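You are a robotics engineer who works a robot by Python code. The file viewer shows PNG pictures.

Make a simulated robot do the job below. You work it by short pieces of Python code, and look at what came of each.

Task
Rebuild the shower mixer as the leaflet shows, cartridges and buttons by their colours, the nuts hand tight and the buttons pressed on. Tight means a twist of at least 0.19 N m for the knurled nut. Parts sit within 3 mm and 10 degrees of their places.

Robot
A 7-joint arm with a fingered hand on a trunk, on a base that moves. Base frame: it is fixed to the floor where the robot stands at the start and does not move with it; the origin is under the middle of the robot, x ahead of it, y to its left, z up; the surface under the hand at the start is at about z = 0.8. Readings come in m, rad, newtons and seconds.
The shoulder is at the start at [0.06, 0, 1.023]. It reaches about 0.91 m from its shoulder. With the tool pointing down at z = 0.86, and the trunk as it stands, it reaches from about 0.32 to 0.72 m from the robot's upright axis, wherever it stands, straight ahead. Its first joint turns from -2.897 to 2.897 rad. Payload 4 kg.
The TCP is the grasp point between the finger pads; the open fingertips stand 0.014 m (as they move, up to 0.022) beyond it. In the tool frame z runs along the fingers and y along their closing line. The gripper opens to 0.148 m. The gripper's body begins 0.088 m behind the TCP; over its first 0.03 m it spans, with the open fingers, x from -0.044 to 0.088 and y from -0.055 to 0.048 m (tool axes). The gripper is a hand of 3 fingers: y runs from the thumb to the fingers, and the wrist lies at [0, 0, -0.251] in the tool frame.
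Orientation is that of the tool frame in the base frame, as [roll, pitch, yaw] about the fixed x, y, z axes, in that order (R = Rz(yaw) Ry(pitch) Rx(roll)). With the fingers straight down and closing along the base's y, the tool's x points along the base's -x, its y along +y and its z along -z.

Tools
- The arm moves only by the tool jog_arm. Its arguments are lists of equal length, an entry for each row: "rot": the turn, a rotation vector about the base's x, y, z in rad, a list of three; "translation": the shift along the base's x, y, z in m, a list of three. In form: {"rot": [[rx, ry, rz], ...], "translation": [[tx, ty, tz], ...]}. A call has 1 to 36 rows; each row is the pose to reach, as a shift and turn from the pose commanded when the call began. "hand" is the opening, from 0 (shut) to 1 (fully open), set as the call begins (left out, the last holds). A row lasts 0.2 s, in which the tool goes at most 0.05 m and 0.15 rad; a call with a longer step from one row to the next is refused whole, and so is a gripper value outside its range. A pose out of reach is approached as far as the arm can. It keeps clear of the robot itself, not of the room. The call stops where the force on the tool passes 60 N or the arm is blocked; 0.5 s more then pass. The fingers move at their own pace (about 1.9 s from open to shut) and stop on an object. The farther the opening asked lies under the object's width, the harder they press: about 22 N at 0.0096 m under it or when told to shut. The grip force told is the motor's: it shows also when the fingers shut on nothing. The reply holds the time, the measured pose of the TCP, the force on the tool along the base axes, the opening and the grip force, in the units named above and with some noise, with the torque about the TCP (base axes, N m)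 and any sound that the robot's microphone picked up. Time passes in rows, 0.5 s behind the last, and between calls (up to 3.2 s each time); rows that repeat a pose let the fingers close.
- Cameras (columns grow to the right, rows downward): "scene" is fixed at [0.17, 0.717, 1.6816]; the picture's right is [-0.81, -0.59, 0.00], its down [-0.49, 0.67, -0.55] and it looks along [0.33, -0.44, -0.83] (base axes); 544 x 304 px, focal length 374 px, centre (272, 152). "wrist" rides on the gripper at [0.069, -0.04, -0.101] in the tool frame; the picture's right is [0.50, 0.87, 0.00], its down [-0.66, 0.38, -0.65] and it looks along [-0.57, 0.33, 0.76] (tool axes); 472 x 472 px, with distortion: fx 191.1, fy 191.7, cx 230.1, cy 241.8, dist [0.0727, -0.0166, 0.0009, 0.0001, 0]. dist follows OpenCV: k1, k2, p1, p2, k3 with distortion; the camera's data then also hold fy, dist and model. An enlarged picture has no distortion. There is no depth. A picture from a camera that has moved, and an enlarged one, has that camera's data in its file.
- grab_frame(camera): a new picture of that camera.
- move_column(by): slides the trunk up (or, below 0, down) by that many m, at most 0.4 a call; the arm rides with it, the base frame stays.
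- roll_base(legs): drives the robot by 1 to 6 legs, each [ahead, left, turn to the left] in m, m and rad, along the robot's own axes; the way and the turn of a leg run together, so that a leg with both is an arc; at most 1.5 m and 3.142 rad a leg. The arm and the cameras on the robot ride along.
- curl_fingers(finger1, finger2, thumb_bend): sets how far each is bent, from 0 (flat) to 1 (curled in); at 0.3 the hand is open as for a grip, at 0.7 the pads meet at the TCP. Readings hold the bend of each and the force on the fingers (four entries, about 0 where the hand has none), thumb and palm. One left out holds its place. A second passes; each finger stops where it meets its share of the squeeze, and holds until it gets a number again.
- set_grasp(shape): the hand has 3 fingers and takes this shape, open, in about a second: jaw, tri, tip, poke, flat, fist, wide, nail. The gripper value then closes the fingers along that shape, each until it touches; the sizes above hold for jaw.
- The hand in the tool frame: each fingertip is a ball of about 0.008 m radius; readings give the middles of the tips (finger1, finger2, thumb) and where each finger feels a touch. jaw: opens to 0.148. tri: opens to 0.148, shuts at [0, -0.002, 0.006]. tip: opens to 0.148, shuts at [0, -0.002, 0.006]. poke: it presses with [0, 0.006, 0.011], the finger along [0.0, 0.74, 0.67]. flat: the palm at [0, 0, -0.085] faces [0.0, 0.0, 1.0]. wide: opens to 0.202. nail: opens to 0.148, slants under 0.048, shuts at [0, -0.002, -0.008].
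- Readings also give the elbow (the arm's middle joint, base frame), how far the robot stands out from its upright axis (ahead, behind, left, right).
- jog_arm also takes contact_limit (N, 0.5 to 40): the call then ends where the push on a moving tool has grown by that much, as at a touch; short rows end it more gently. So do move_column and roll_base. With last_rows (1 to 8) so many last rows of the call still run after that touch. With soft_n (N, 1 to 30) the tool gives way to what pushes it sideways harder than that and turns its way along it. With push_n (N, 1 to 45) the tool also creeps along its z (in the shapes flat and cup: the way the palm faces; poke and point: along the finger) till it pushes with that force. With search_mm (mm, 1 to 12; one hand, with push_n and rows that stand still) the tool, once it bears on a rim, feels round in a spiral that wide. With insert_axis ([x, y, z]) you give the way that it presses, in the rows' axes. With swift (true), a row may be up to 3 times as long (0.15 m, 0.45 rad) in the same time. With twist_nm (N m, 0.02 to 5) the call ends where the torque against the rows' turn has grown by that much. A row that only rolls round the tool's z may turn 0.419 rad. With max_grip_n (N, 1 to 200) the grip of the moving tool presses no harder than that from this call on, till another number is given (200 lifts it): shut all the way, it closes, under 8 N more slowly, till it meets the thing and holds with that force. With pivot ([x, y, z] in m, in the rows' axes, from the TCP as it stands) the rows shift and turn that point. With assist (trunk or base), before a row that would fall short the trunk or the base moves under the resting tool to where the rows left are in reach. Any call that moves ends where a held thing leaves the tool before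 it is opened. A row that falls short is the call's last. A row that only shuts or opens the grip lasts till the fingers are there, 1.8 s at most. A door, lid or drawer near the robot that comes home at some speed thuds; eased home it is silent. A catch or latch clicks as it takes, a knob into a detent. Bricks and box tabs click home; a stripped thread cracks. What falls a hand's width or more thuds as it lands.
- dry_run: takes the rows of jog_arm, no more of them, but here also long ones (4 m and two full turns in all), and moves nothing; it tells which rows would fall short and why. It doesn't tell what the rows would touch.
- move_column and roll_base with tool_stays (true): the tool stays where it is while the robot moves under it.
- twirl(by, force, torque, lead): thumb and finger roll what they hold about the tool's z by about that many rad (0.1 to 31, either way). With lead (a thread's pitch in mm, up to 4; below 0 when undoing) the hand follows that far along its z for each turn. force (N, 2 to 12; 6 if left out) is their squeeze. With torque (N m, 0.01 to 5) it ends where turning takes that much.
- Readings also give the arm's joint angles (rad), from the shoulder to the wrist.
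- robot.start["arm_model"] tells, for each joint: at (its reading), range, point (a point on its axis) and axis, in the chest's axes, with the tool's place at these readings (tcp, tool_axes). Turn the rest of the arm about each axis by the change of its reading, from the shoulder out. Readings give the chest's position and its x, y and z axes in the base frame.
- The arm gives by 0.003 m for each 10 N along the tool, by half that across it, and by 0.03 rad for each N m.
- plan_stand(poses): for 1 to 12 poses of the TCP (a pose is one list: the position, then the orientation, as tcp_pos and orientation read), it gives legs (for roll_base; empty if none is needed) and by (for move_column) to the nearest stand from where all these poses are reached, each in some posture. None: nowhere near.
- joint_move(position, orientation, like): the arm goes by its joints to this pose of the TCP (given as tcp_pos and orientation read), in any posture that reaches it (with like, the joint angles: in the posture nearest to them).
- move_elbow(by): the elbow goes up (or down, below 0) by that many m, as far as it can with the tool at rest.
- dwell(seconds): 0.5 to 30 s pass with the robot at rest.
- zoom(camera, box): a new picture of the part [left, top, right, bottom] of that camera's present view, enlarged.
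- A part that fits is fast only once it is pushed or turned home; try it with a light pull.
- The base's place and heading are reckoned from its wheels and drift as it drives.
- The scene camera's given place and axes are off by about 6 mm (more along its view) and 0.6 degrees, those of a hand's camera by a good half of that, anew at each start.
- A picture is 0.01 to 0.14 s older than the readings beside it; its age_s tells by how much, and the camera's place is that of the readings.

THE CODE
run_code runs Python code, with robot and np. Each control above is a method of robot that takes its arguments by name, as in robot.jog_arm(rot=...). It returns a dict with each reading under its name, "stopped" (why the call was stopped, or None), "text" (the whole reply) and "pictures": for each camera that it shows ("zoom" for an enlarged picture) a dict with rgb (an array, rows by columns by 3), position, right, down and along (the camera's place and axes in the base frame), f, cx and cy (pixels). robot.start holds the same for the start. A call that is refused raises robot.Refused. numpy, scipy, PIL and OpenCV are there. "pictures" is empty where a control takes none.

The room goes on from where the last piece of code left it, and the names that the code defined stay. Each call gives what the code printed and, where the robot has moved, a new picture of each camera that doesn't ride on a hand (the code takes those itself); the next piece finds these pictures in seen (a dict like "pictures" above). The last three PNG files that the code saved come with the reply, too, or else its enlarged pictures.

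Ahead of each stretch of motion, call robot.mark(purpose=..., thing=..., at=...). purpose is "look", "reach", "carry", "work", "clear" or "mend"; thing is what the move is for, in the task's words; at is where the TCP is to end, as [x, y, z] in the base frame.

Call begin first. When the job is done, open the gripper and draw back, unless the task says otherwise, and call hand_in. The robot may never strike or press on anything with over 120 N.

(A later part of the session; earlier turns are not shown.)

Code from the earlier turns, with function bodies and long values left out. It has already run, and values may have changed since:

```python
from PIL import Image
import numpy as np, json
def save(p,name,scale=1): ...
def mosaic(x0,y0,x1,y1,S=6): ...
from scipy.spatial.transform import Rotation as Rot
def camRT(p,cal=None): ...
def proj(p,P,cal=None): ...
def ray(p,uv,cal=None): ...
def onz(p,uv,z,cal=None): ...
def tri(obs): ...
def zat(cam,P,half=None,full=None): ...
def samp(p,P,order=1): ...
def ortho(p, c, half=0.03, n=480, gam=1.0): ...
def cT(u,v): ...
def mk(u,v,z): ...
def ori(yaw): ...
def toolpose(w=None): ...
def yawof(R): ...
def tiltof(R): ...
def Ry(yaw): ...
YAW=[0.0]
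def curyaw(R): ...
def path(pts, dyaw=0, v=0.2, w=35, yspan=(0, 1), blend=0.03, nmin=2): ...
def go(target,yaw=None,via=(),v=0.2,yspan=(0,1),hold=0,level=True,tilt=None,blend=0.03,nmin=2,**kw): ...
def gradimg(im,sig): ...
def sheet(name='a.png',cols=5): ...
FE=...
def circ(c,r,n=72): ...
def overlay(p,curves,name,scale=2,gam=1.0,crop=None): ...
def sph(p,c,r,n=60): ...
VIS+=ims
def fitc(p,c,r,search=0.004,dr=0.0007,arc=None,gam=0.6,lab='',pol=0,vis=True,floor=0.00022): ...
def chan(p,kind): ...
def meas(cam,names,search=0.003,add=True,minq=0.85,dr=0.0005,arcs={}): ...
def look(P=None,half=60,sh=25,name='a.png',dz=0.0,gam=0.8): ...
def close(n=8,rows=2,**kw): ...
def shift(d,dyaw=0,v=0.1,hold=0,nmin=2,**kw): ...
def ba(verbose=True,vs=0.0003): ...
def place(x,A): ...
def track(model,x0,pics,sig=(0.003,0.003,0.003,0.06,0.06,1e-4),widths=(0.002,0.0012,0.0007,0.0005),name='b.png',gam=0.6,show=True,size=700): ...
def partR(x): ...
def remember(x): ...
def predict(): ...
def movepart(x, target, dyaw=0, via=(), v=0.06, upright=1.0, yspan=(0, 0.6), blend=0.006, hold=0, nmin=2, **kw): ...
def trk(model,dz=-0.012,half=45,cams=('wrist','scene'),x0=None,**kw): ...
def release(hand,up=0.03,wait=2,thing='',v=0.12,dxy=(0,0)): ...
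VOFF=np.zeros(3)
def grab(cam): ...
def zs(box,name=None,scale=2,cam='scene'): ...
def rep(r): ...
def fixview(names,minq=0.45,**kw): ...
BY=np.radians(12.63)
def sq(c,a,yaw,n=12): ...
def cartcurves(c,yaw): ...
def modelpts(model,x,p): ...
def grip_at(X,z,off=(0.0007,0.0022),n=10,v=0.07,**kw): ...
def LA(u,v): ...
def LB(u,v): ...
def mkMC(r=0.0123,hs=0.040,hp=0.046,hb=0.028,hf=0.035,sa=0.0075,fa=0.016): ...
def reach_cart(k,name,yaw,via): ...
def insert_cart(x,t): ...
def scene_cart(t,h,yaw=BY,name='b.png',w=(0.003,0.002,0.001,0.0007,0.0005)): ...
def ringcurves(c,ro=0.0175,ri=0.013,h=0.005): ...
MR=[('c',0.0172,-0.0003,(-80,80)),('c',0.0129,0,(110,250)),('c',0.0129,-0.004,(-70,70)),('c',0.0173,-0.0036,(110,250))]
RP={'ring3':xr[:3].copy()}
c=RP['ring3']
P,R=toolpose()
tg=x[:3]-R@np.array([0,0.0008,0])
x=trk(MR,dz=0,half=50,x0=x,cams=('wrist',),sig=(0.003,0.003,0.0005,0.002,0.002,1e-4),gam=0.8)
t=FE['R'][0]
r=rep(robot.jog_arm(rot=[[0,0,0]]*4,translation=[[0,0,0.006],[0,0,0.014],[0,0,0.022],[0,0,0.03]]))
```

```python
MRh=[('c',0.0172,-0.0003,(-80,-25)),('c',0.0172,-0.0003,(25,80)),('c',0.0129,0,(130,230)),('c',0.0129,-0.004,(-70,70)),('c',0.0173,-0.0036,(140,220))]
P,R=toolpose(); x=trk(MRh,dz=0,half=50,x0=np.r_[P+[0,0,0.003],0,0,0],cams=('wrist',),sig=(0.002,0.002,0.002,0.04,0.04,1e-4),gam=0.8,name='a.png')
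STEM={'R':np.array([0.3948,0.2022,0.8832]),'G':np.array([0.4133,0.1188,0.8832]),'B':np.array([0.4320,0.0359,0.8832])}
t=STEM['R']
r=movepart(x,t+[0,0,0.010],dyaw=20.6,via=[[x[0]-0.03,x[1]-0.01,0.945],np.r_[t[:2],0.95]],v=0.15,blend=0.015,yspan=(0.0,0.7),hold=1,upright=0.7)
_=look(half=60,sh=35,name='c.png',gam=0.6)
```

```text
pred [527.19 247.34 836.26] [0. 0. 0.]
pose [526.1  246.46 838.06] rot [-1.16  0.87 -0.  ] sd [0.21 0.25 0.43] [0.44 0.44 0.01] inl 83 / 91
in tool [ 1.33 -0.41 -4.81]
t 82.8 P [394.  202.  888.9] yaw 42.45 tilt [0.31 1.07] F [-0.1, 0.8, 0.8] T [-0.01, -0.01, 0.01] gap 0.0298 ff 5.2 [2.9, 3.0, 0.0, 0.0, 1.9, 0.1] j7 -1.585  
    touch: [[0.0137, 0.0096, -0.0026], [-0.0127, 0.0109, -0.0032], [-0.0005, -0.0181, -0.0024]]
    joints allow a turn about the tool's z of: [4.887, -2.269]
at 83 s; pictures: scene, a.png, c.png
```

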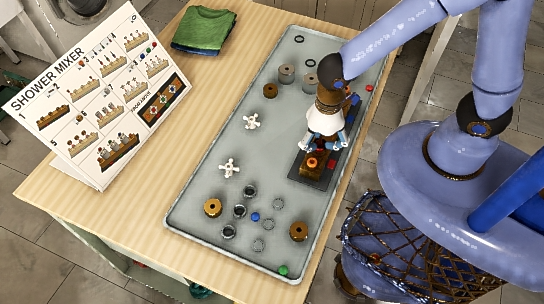

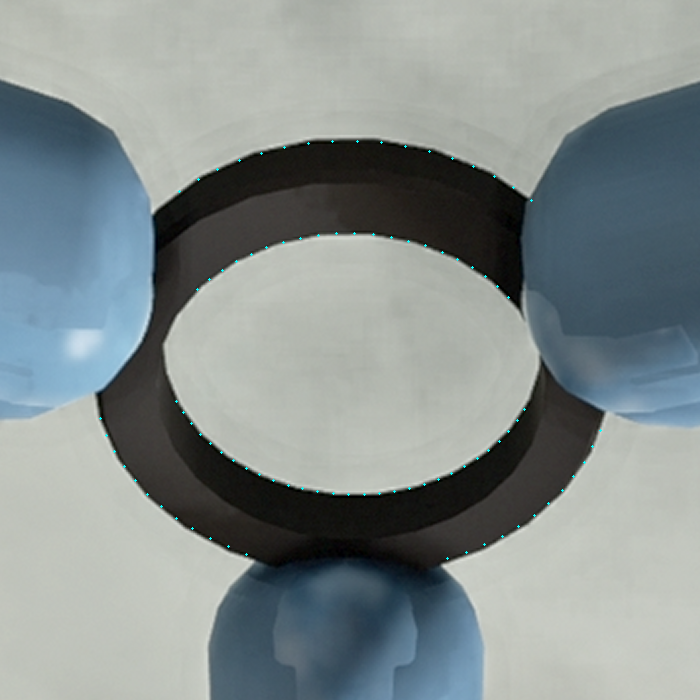

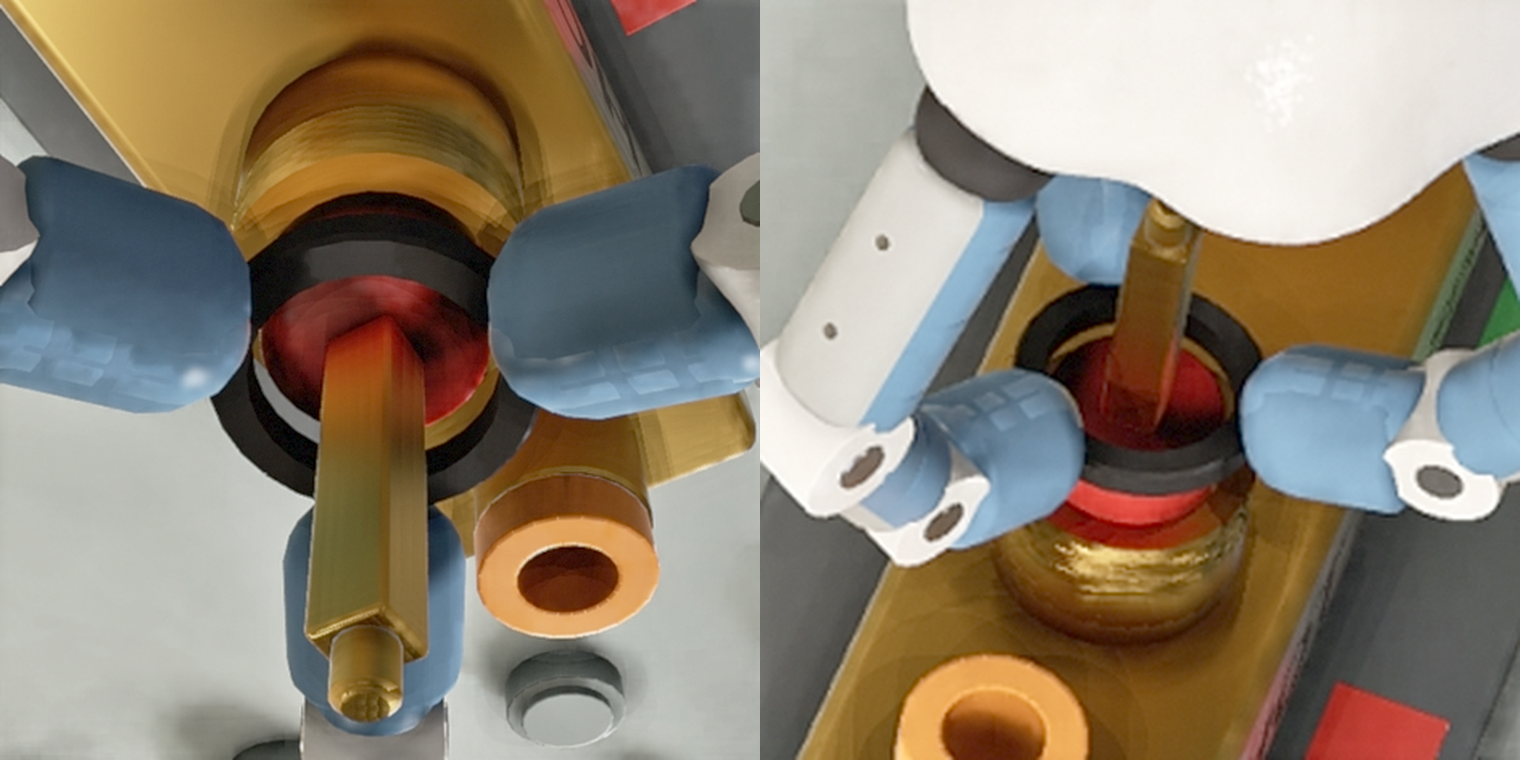

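```python
MST=[('b',0.0074,0.002,0.040,'v'),('b',0.0074,0,0.0403,'t'),('c',0.0028,0.0457,'far')]
def fixstem(k,model=None,half=62,show=True,name='a.png',yaw=None,zs_=0.0005):
    # corrects this wrist view by the stem of cartridge k
    VOFF[:]=0; t=STEM[k]
    x=track(MST if model is None else model,np.r_[t,0,0,SY[k] if yaw is None else yaw],[zat('wrist',t+[0,0,0.022],half)],sig=(0.002,0.002,zs_,0.003,0.003,0.02),widths=(0.003,0.002,0.0012,0.0007,0.0005),show=show,name=name,size=600)
    VOFF[:]=t-x[:3]; print('VOFF',(VOFF*1000).round(2)); return x
SY={'R':BY,'G':BY,'B':BY}
fixstem('R',MST+[('c',0.0123,0,(25,70)),('c',0.0123,0,(-70,-25)),('b',0.0074,0,0.04,'b')])
x0=predict(); x0[2]-=0.0015
x=trk(MRh,dz=0,half=50,x0=x0,sig=(0.002,0.002,0.002,0.04,0.04,1e-4),gam=0.6); print((x[:3]-t)*1000)
```

```text
pose [394.09 201.24 884.57] rot [-0.04  0.1  14.15] sd [0.1  0.24 0.23] [0.14 0.1  0.94] inl 120 / 146
VOFF [ 0.71  0.96 -1.37]
pred [393.97 201.64 890.79] [-0.34  0.17 20.44]
pose [394.95 202.35 889.35] rot [ 4.14  0.43 20.44] sd [0.07 0.06 0.08] [0.32 0.41 0.01] inl 130 / 147
in tool [ 0.18 -0.57 -1.85]
[0.14519293 0.15239528 6.14555632]
at 83 s; pictures: a.png, b.png
```

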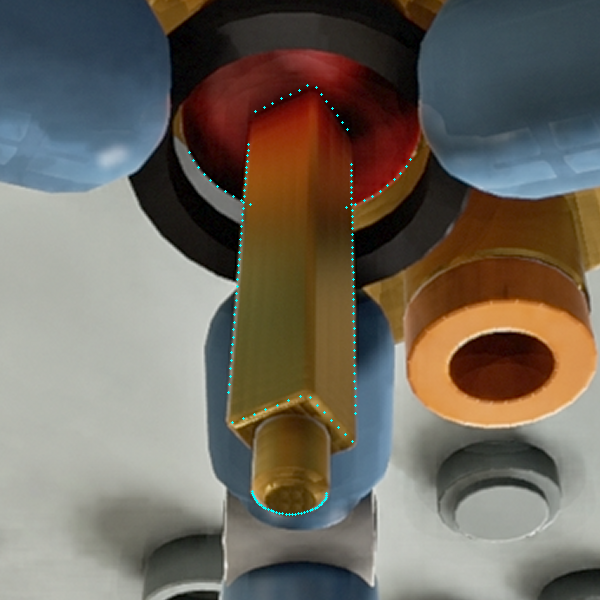

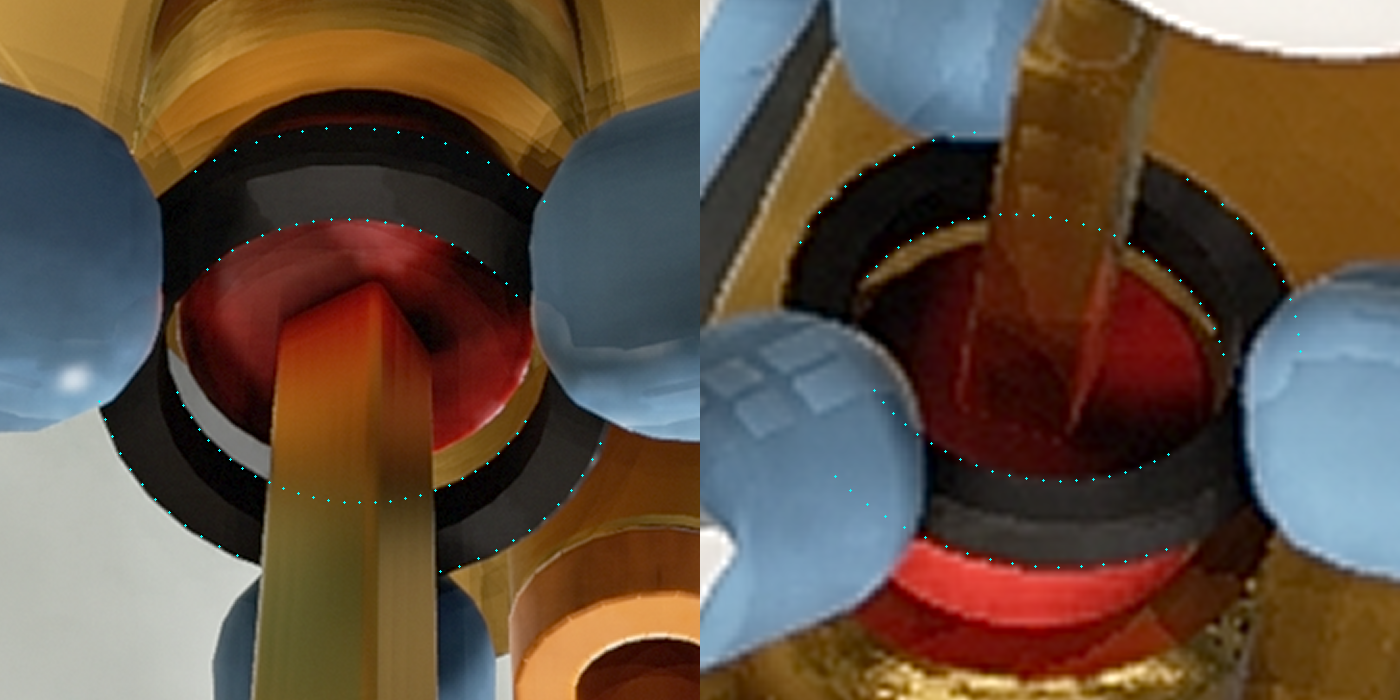

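```python
r=movepart(x,np.r_[t[:2]-[0.0003,0.0003],0.8765],v=0.025,contact_limit=2,upright=0.5,yspan=(0,0.3)); print(r['fingertips'])
_=look(P=t,half=60,sh=30,name='c.png',gam=0.6)
```

```text
t 84.2 P [395.5 202.9 876.8] yaw 42.46 tilt [ 0.43 -0.92] F [0.0, -0.2, 1.2] T [-0.01, -0.02, 0.02] gap 0.0301 ff 4.7 [3.4, 3.1, 0.0, 0.0, 2.7, 0.0] j7 -1.511 STOP: stopped in row 3: the force on the tool changed by as much as was asked; the commanded pose now lies on the row's line, as far along as the tool got
    touch: [[0.0127, 0.0102, -0.0014], [-0.0132, 0.0097, -0.0028], [-0.0008, -0.018, -0.0023]]
    joints allow a turn about the tool's z of: [5.76, -2.269]
    stopped in row 3: the force on the tool changed by as much as was asked; the commanded pose now lies on the row's line, as far along as the tool got
[[0.0191, 0.0097, -0.0082], [-0.0191, 0.0097, -0.0087], [-0.0006, -0.0226, -0.009]]
at 84 s; pictures: scene, c.png
```

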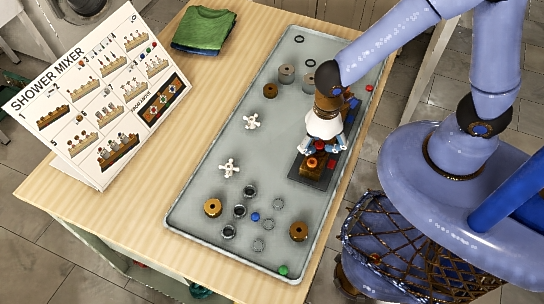

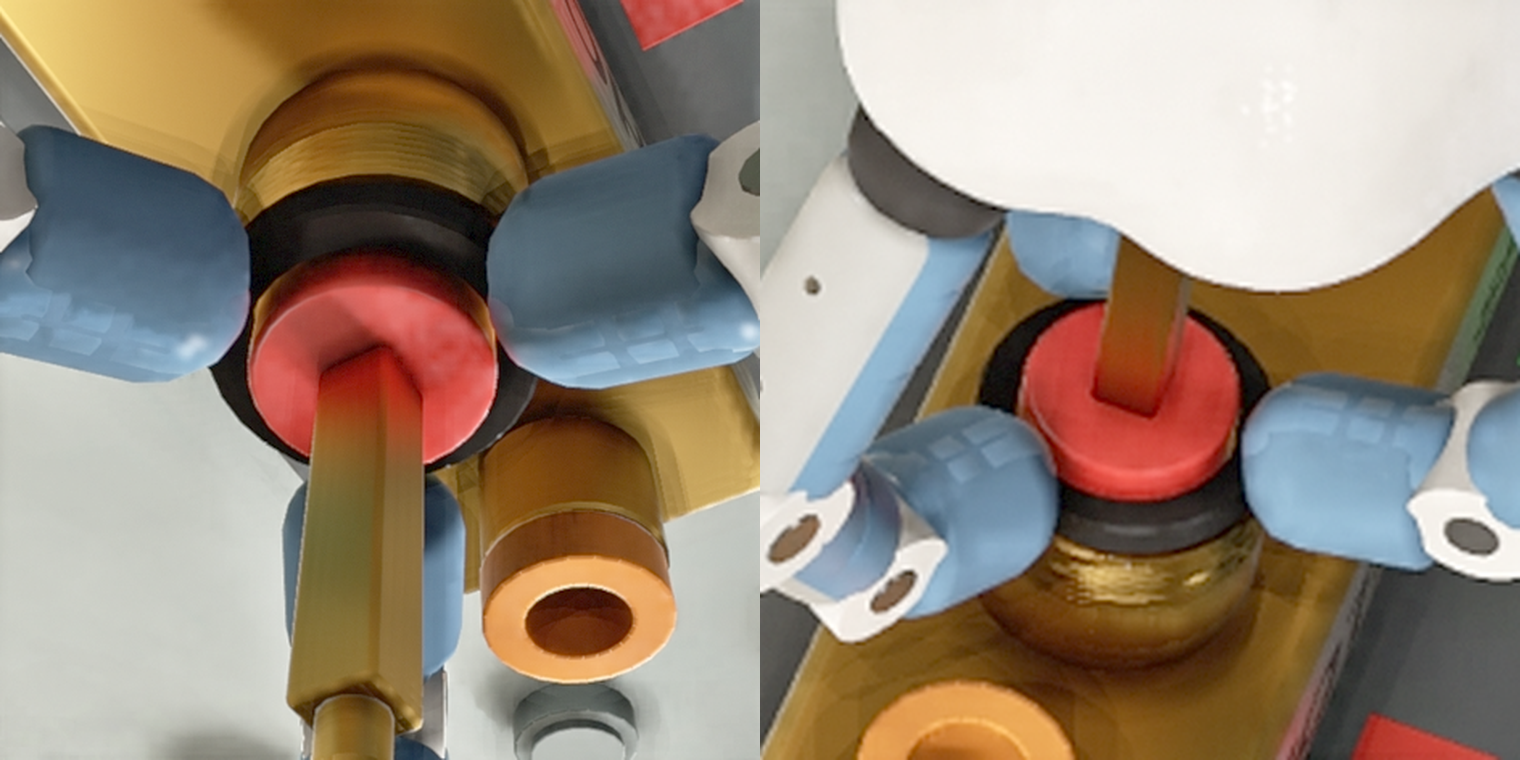

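```python
HN=0.045/0.148
r=release(HN,0.068,thing='rubber ring',v=0.15)
def reach_ring(k,yaw,via):
    c=RP[k]; robot.mark(purpose='reach',thing='rubber ring',at=[c[0],c[1],0.805])
    r=go([c[0],c[1],0.826],yaw=yaw,via=list(via)+[[c[0],c[1],0.875]],hold=1,blend=0.04,yspan=(0.1,0.8))
    return trk(MR,dz=0,half=50,x0=np.r_[c,0,0,0],cams=('wrist',),sig=(0.003,0.003,0.0007,0.002,0.002,1e-4),widths=(0.003,0.002,0.001,0.0005),gam=0.8)
x=reach_ring('ring2',10,[[0.50,0.09,0.945]])
save(grab('wrist'),'a.png',2); save(zat('scene',STEM['R'],25),'c.png',2)
```

```text
t 86.5 P [396.3 202.9 945.2] yaw 42.52 tilt [ 0.64 -0.92] F [0.2, 0.2, -0.2] T [0.01, 0.03, 0.02] gap 0.0466 ff 0.3 [0.0, 0.0, 0.0, 0.1, 0.0, 0.0] j7 -1.613  
    joints allow a turn about the tool's z of: [4.712, -1.396]
t 89.4 P [ 614.9 -105.7  823.9] yaw 10.09 tilt [-0.07  0.17] F [0.2, 0.6, 0.8] T [0.0, 0.01, -0.01] gap 0.0466 ff 0.1 [0.0, 0.0, 0.0, 0.1, 0.0, 0.1] j7 -1.857  
    joints allow a turn about the tool's z of: [5.585, -1.745]
pred [ 616.96 -105.8   808.37] [0. 0. 0.]
pose [ 616.23 -107.6   808.59] rot [-0.01  0.02  0.  ] sd [0.15 0.12 0.27] [0.11 0.11 0.01] inl 70 / 83
in tool [-0.98 -2.17 15.28]
at 89 s; pictures: scene, b.png, a.png, c.png
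```

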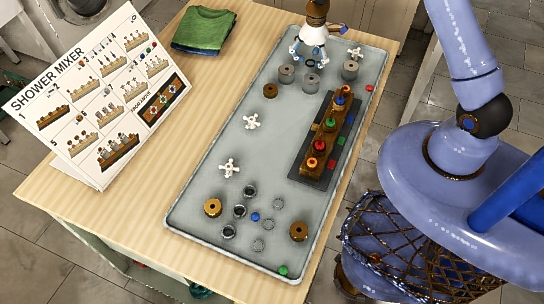

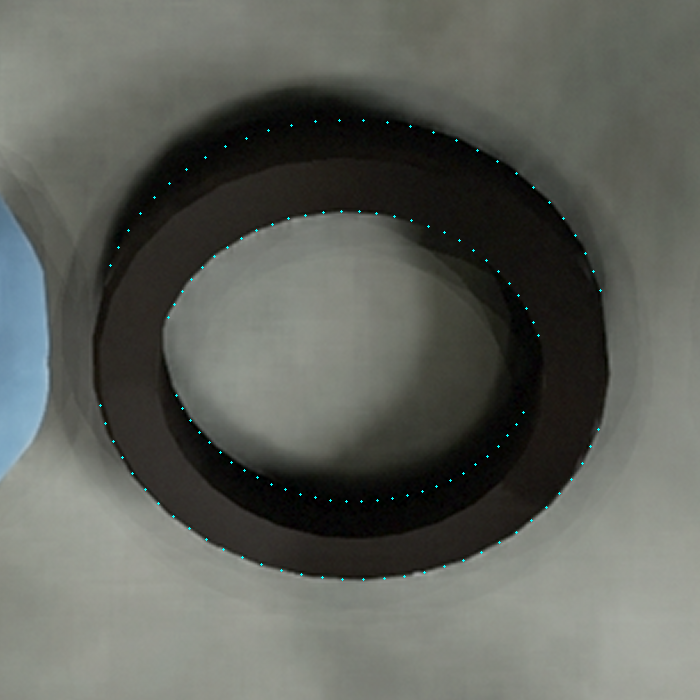

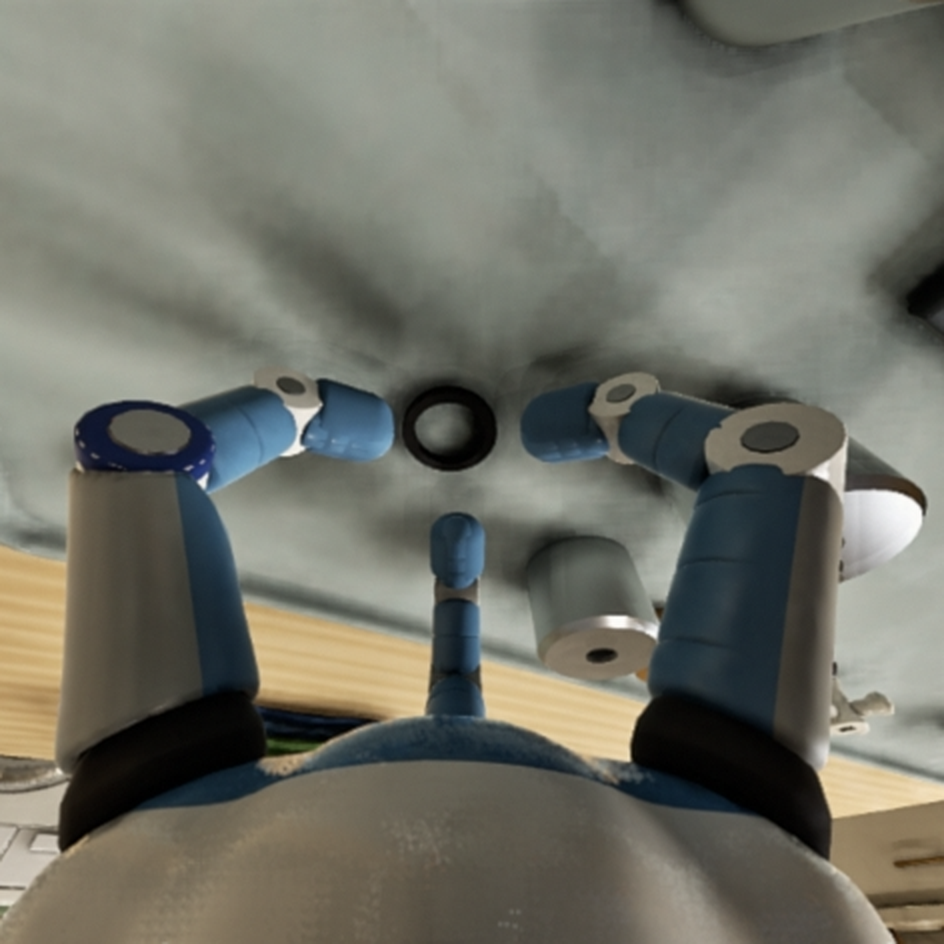

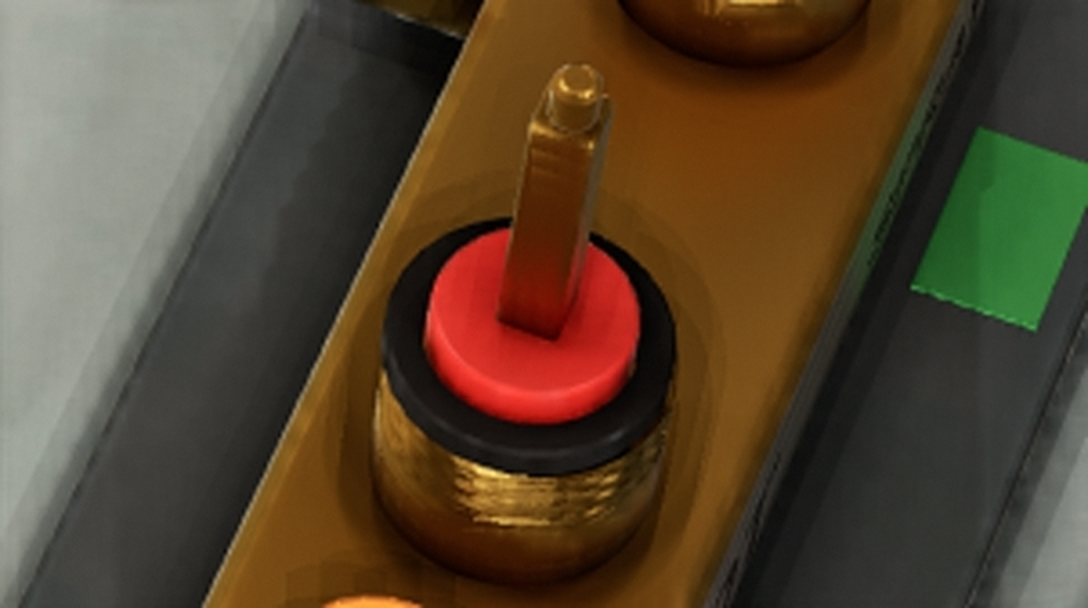

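```python
def pinch_ring(x,n=3.5):
    P,R=toolpose(); tg=x[:3]-R@np.array([0,-0.0003,0]); tg[2]=x[2]-0.007
    r=go(tg,via=[[tg[0],tg[1],x[2]+0.006]],v=0.025,blend=0.003,contact_limit=2.5,yspan=(0,0.4))
    if not r['stopped']: print('NO TOUCH')
    r=close(n,rows=3,push_n=3); print(r['fingertips'])
    P,R=toolpose()
    return trk(MRh,dz=0,half=50,x0=np.r_[P+[0,0,0.0045],0,0,0],cams=('wrist',),sig=(0.002,0.002,0.001,0.005,0.005,1e-4),gam=0.7,name='a.png')
x=pinch_ring(x)
```

```text
t 91.2 P [ 616.4 -107.5  804.6] yaw 10.04 tilt [0.14 0.17] F [-0.2, -0.2, 0.8] T [0.02, -0.01, 0.02] gap 0.047 ff 0.0 [0.0, 1.2, 0.0, 0.1, 0.1, 0.0] j7 -1.857 STOP: stopped in row 5: the force on the tool changed by as much as was asked; the commanded pose now lies on the row's line, as far along as the tool got
    touch: [-, [-0.0228, 0.0124, 0.0], -]
    joints allow a turn about the tool's z of: [5.585, -1.745]
    stopped in row 5: the force on the tool changed by as much as was asked; the commanded pose now lies on the row's line, as far along as the tool got
t 92.9 P [ 617.  -106.9  805.1] yaw 9.91 tilt [0.   0.04] F [-0.5, -0.3, 3.6] T [-0.02, 0.0, 0.01] gap 0.0306 ff 3.6 [3.0, 2.7, 0.0, 0.0, 1.9, 0.1] j7 -1.857  
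    mean force: [0.16, 0.68, 2.17]
    touch: [[0.0142, 0.0077, -0.0059], [-0.0137, 0.0089, -0.0054], [0.0014, -0.0205, -0.004]]
    joints allow a turn about the tool's z of: [5.585, -1.745]
[[0.0192, 0.0102, -0.0083], [-0.018, 0.0103, -0.0088], [-0.0001, -0.0235, -0.0091]]
pred [ 616.99 -106.91  809.63] [0. 0. 0.]
pose [ 615.85 -107.59  809.73] rot [0.04 0.01 0.  ] sd [0.21 0.17 0.33] [0.25 0.26 0.01] inl 51 / 68
in tool [ 1.24 -0.47 -4.59]
at 93 s; pictures: scene, a.png
```

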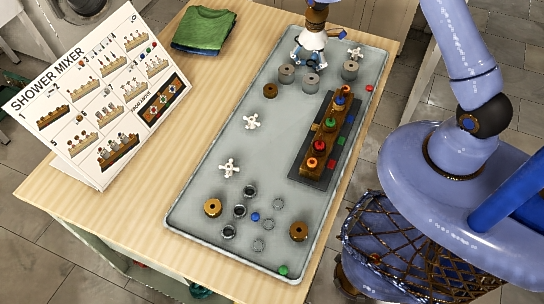

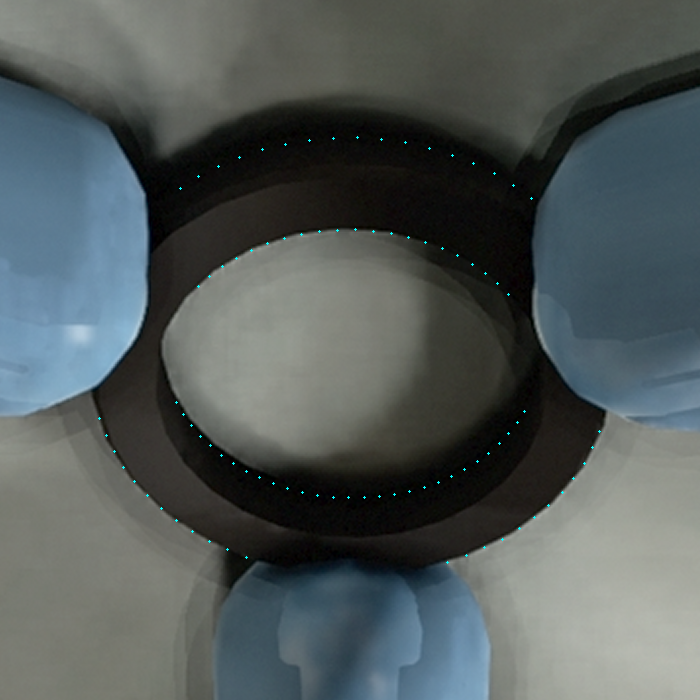

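```python
def movepart(x,target,dyaw=0,via=(),v=0.06,upright=1.0,yspan=(0,0.6),blend=0.006,hold=0,nmin=2,pre=(),**kw):
    P,R=toolpose(); up=-np.array([x[3],x[4],0])*upright; z0=np.array([0,0,pre[-1] if len(pre) else 0])
    tr,fy=path([np.array(q,float)-x[:3]-z0 for q in list(via)+[target]],np.hypot(dyaw,np.degrees(np.linalg.norm(up))),v,yspan=yspan,blend=blend,nmin=nmin)
    rots=[Rot.from_rotvec([0,0,np.radians(dyaw)*f])*Rot.from_rotvec(up*f) for f in fy]; d=P-x[:3]
    T_=[[0,0,float(z)] for z in pre]+[list(map(float,z0+t+q.apply(d)-d)) for t,q in zip(tr,rots)]; R_=[[0,0,0]]*len(pre)+[list(map(float,q.as_rotvec())) for q in rots]
    y0=curyaw(R); r=robot.jog_arm(rot=R_+[R_[-1]]*hold,translation=T_+[T_[-1]]*hold,**kw); YAW[0]=y0+dyaw*(0.5 if r['stopped'] else 1)
    return rep(r)
MSR=MST+[('c',0.0123,0,(25,70)),('c',0.0123,0,(-70,-25)),('b',0.0074,0,0.04,'b')]
def carry_ring(x,k,dyaw,via):
    t=STEM[k]; robot.mark(purpose='carry',thing='rubber ring',at=[t[0],t[1],0.876])
    r=movepart(x,t+[0,0,0.011],dyaw=dyaw,via=list(via)+[np.r_[t[:2],0.951]],v=0.19,blend=0.014,yspan=(0.1,0.75),hold=1,upright=0,pre=(0.005,0.013))
    fixstem(k,MSR)
    x0=predict(); x0[2]-=0.0015
    x=trk(MRh,dz=0,half=50,x0=x0,sig=(0.002,0.002,0.002,0.04,0.04,1e-4),widths=(0.003,0.002,0.0012,0.0007,0.0005),gam=0.6); print((x[:3]-t)*1000); return x
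x=carry_ring(x,'G',25,[[0.610,-0.10,0.885],[0.55,-0.03,0.949]])
```

```text
t 95.1 P [535.9 -14.3 943.8] yaw 23.68 tilt [ 0.13 -0.35] F [-0.4, 0.3, -0.2] T [-0.02, -0.04, 0.03] gap 0.0182 ff 0.0 [0.0, 0.1, 0.0, 0.0, 0.1, 0.0] j7 -1.929 STOP: stopped in row 9: the held thing left the tool; the commanded pose is now the measured one
    joints allow a turn about the tool's z of: [5.934, -1.92]
    stopped in row 9: the held thing left the tool; the commanded pose is now the measured one
pose [412.62 119.11 883.64] rot [ 0.01 -0.08  9.71] sd [0.2  0.52 0.34] [0.14 0.09 0.49] inl 114 / 119
VOFF [ 0.68 -0.31 -0.44]
pred [537.72 -17.74 946.82] [-0.29 -0.22 13.68]
pose [537.39 -18.27 947.46] rot [ 0.53 -2.49 13.68] sd [0.18 0.11 0.15] [0.56 0.85 0.01] inl 33 / 52
in tool [ 1.76 -0.81 -3.74]
[ 124.08631528 -137.07040695   64.2610321 ]
at 96 s; pictures: scene, a.png, b.png
```

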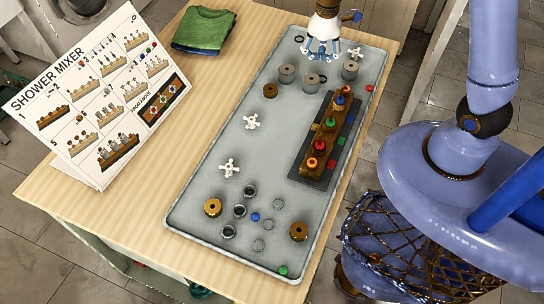

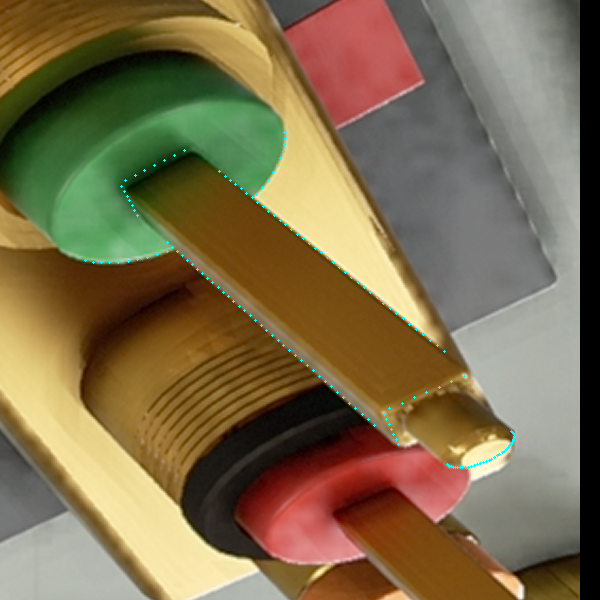

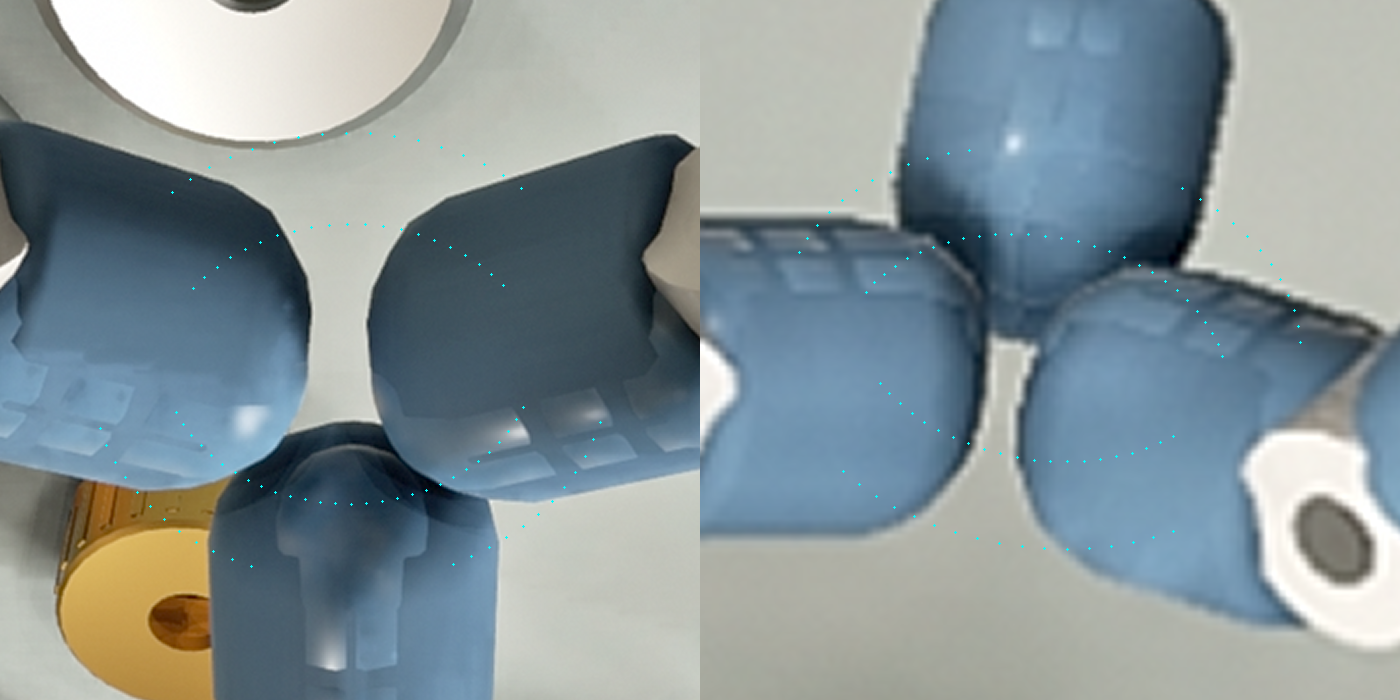

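```python
p=zat('scene',[0.54,-0.06,0.81],45); save(p,'a.png',2)
save(grab('wrist'),'b.png',2)
m=meas('scene',['slA','slB','slC'],add=False); VIS.clear()
```

```text
scene slA [ 487.34 -134.17  846.88] d 13.26 q 1.0 dev [0.02 0.06]
scene slB [641.49  -2.14 846.88] d 13.27 q 1.0 dev [0.01 0.08]
scene slC [557.41 -13.43 846.88] d 13.3 q 1.0 dev [0.08 0.04]
at 96 s; pictures: a.png, b.png
```

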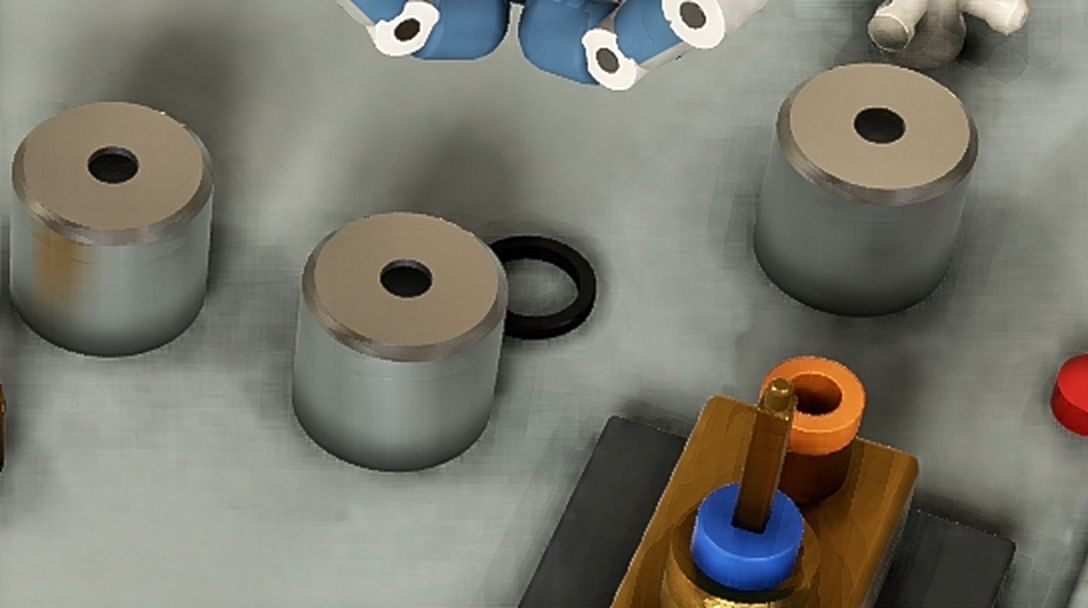

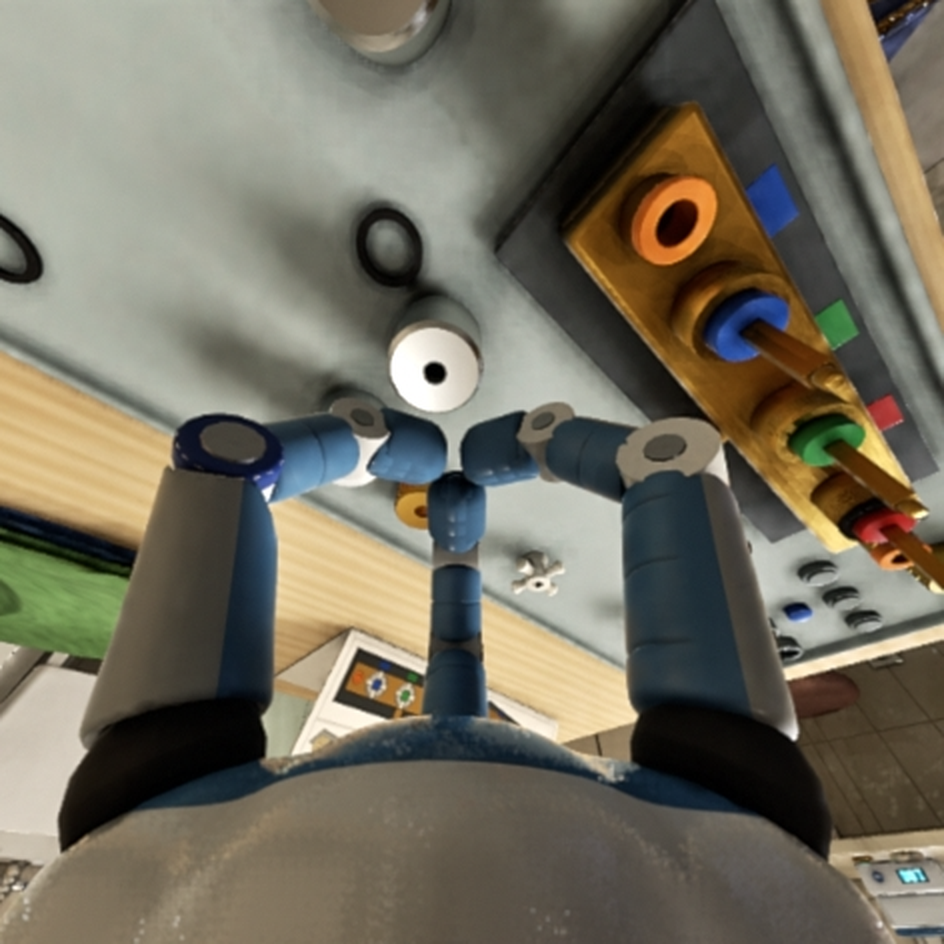

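```python
w=grab('wrist'); P,R=toolpose(w)
def disc(uv,off,ang=30):
    t,d=ray(w,np.array(uv)/2); t=R.T@(t-P); d=R.T@d; a=np.radians(ang); e=np.array([np.cos(a),np.sin(a),0]); n=np.array([np.sin(a),-np.cos(a),0])
    s=(off-t@n)/(d@n); q=t+s*d; return round(1000*q@e,1),round(1000*q[2],1)
print('nail 46',disc((621,392),0.0085),disc((770,436),0.010))
print('jaw 40',disc((580,394),0.0085),disc((682,444),0.010))
print('jaw 55',disc((598,386),0.0085),disc((697,441),0.010))
print('jaw 148',disc((752,332),0.0085),disc((777,437),0.010))
c=onz(w,(195,123),0.8075); print(c)
x=track(MR,np.r_[c[:2],0.8084,0,0,0],[zat('wrist',c,40)],sig=(0.003,0.003,0.0003,0.002,0.002,1e-4),widths=(0.003,0.002,0.001,0.0005),gam=0.8,show=False); RP['ring2']=x[:3].copy()
cor=onz(w,(249,123),0.815); print('plate corner',cor); blk=onz(w,(283,118),0.852); print('block',blk)
for k,q in (('slC',FE['slC'][0]),('slA',FE['slA'][0]),('plate',cor),('block',blk)):
    d=q[:2]-x[:2]; print(k,round(np.linalg.norm(d)*1000,1),round(np.degrees(np.arctan2(d[1],d[0])),1))
im=ortho(w,np.r_[x[:2],0.815],0.11,880); Image.fromarray(im).save('a.png')
```

```text
nail 46 (np.float64(51.6), np.float64(-15.2)) (np.float64(65.9), np.float64(-46.8))
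jaw 40 (np.float64(43.2), np.float64(-8.1)) (np.float64(55.1), np.float64(-41.3))
jaw 55 (np.float64(47.9), np.float64(-8.3)) (np.float64(57.3), np.float64(-41.9))
jaw 148 (np.float64(78.8), np.float64(-14.9)) (np.float64(66.4), np.float64(-47.5))
[ 0.54673641 -0.06893506  0.8075    ]
pose [548.08 -67.68 808.69] rot [-0.01 -0.01 -0.  ] sd [0.07 0.05 0.28] [0.11 0.11 0.01] inl 59 / 90
plate corner [ 0.5003548  -0.03694534  0.815     ]
block [ 0.47413104 -0.02952955  0.852     ]
slC 55.0 80.3
slA 90.1 -132.4
plate 56.8 147.2
block 83.2 152.7
at 96 s; pictures: a.png
```

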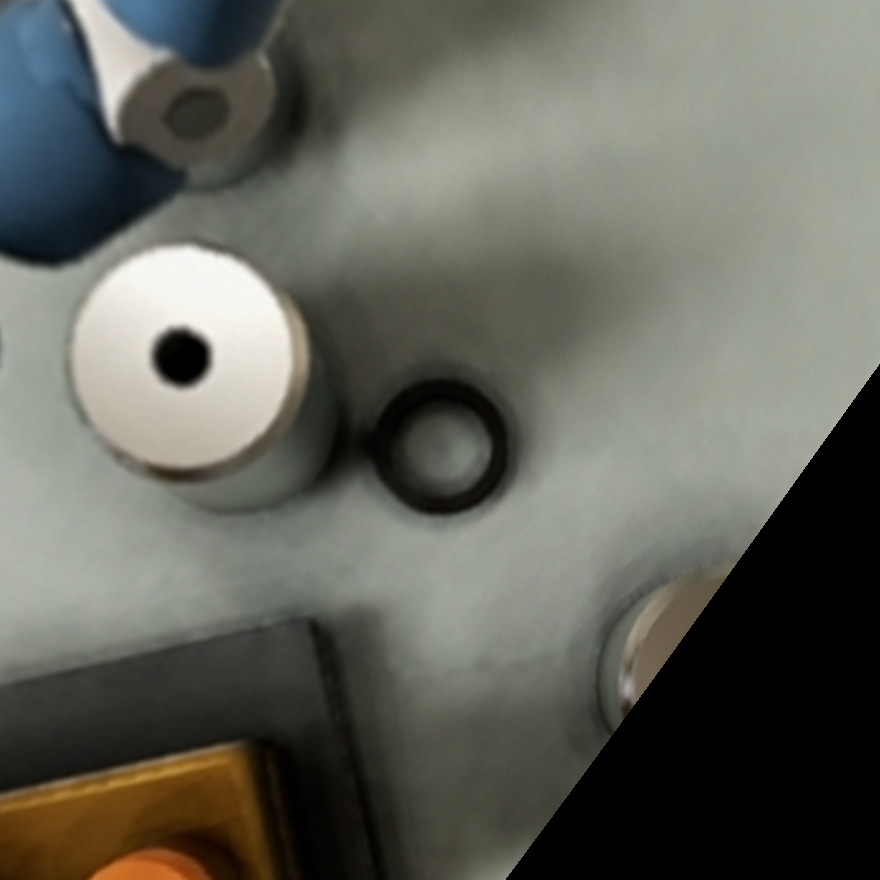

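```python
c=RP['ring2']; robot.mark(purpose='mend',thing='fallen rubber ring',at=[c[0],c[1],0.805])
r=go([c[0],c[1],0.826],yaw=-15,via=[[c[0],c[1],0.885]],hold=1,blend=0.015,yspan=(0,0.55),v=0.12,hand=HN,max_grip_n=8)
x=trk(MR,dz=0,half=50,x0=np.r_[c,0,0,0],cams=('wrist',),sig=(0.003,0.003,0.0007,0.002,0.002,1e-4),widths=(0.003,0.002,0.001,0.0005),gam=0.6)
save(grab('wrist'),'a.png',2); print(r['fingertips'])
```

```text
t 98.4 P [549.3 -68.8 826.4] yaw -15.09 tilt [ 0.07 -0.  ] F [0.3, -0.6, -1.0] T [-0.01, -0.02, 0.01] gap 0.0466 ff 0.1 [0.0, 0.0, 0.1, 0.0, 0.1, 0.0] j7 -1.393  
    joints allow a turn about the tool's z of: [5.236, -2.443]
pred [548.08 -67.68 808.69] [0. 0. 0.]
pose [547.5  -67.99 809.37] rot [ 0.02  0.01 -0.  ] sd [0.16 0.07 0.26] [0.11 0.11 0.01] inl 86 / 117
in tool [ 2.02  0.32 17.02]
[[0.026, 0.0149, -0.0075], [-0.0257, 0.0151, -0.0082], [0.0001, -0.0308, -0.0081]]
at 98 s; pictures: scene, b.png, a.png
```

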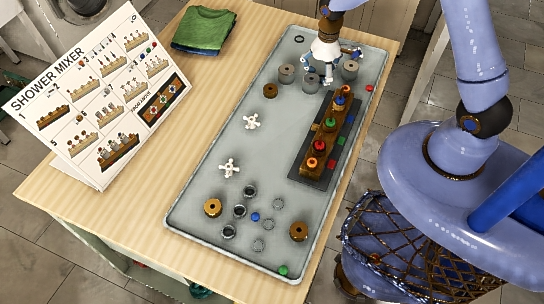

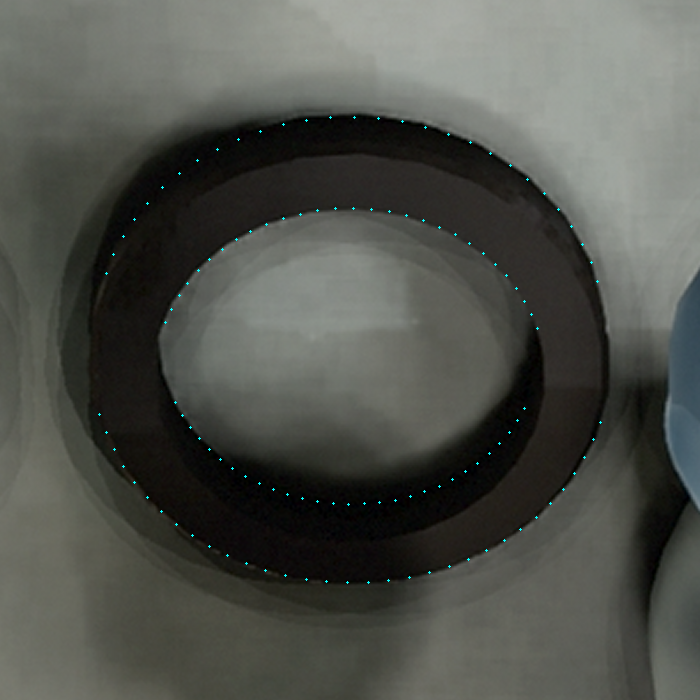

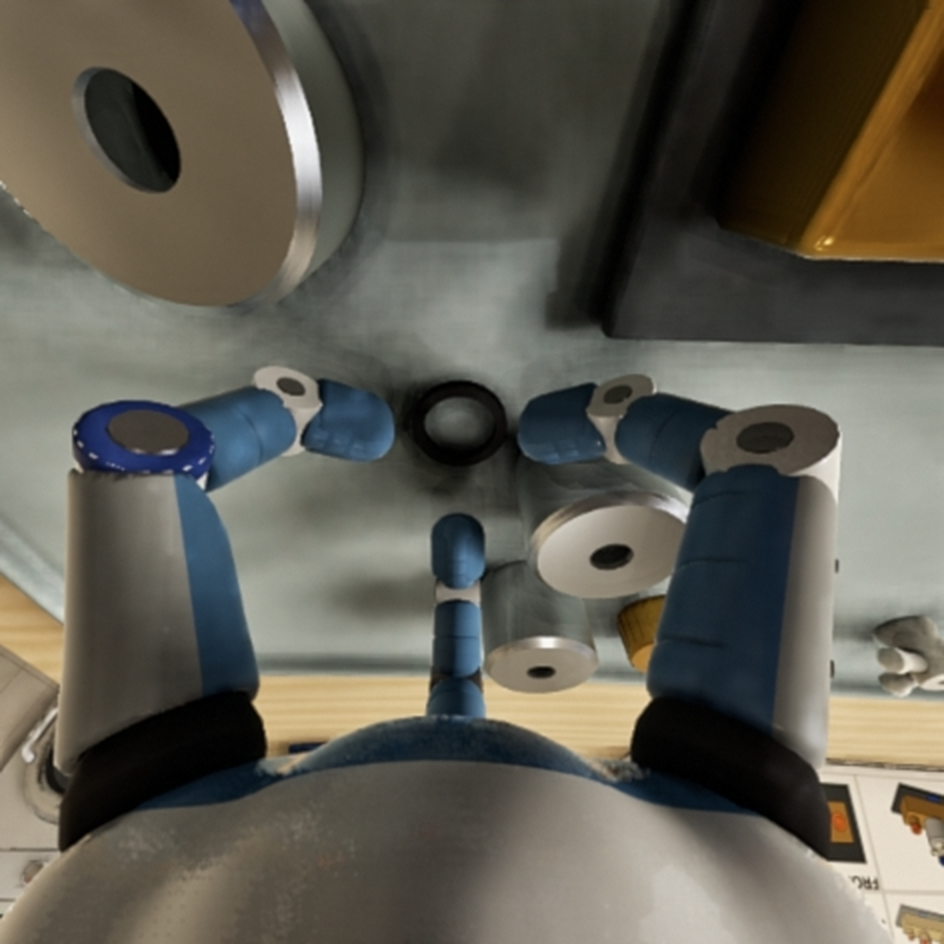

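```python
def pinch_ring(x,n=8,push=4):
    P,R=toolpose(); tg=x[:3]-R@np.array([0,-0.0003,0]); tg[2]=x[2]-0.007
    r=go(tg,via=[[tg[0],tg[1],x[2]+0.006]],v=0.025,blend=0.003,contact_limit=3,yspan=(0,0.4))
    if not r['stopped']: print('NO TOUCH')
    r=close(n,rows=3,push_n=push); print(r['fingertips'])
    P,R=toolpose()
    return trk(MRh,dz=0,half=50,x0=np.r_[P+[0,0,0.0045],0,0,0],cams=('wrist',),sig=(0.002,0.002,0.001,0.005,0.005,1e-4),gam=0.6,name='a.png')
x=pinch_ring(x)
r=rep(robot.jog_arm(rot=[[0,0,0]]*3,translation=[[0,0,0.005],[0,0,0.012],[0,0,0.02]])); print(r['fingertips'])
x=trk(MRh,dz=0,half=50,cams=('wrist',),sig=(0.002,0.002,0.002,0.04,0.04,1e-4),gam=0.6)
```

```text
t 100.2 P [545.4 -66.3 805.5] yaw -15.03 tilt [0.13 0.1 ] F [-0.7, 0.0, -0.2] T [0.01, -0.04, 0.0] gap 0.0473 ff 0.1 [0.3, 0.2, 0.0, 0.0, 0.1, 0.0] j7 -1.384 STOP: stopped in row 5: the force on the tool changed by as much as was asked; the commanded pose now lies on the row's line, as far along as the tool got
    touch: [[0.0229, 0.0122, 0.0], -, -]
    joints allow a turn about the tool's z of: [5.236, -2.443]
    stopped in row 5: the force on the tool changed by as much as was asked; the commanded pose now lies on the row's line, as far along as the tool got
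t 101.7 P [545.7 -66.1 805.1] yaw -15.04 tilt [0.14 0.05] F [1.3, -0.7, 3.8] T [-0.04, 0.0, 0.0] gap 0.0294 ff 5.2 [4.3, 4.2, 0.1, 0.1, 4.8, 0.0] j7 -1.382  
    mean force: [-0.11, 0.03, 4.56]
    touch: [[0.0135, 0.0085, -0.005], [-0.0149, 0.0088, -0.006], [0.0018, -0.0172, -0.0025]]
    joints allow a turn about the tool's z of: [5.236, -2.443]
[[0.0194, 0.0114, -0.0087], [-0.0193, 0.0095, -0.0095], [0.0, -0.0229, -0.0082]]
pred [545.66 -66.05 809.61] [0. 0. 0.]
pose [544.15 -66.43 809.2 ] rot [ 0.05  0.16 -0.  ] sd [0.23 0.09 0.31] [0.25 0.26 0.01] inl 58 / 83
in tool [ 1.35 -0.75 -4.09]
t 102.8 P [545.  -67.6 824.1] yaw -15.07 tilt [0.09 0.1 ] F [1.2, 0.2, -0.6] T [0.02, -0.02, 0.03] gap 0.0282 ff 7.8 [4.9, 4.7, 0.0, 0.1, 5.2, 0.0] j7 -1.389  
    touch: [[0.0149, 0.0068, -0.0035], [-0.0144, 0.0087, -0.0028], [0.0028, -0.0182, -0.003]]
    joints allow a turn about the tool's z of: [5.236, -2.443]
[[0.0185, 0.0111, -0.0082], [-0.0184, 0.0099, -0.0085], [0.0, -0.0229, -0.0082]]
pred [543.47 -68.01 828.15] [ 0.1   0.21 -0.03]
pose [542.36 -68.45 828.2 ] rot [-1.13  5.48 -0.03] sd [0.32 0.11 0.45] [0.43 0.43 0.01] inl 77 / 91
in tool [ 2.3  -1.47 -4.15]
at 103 s; pictures: scene, a.png, b.png
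```

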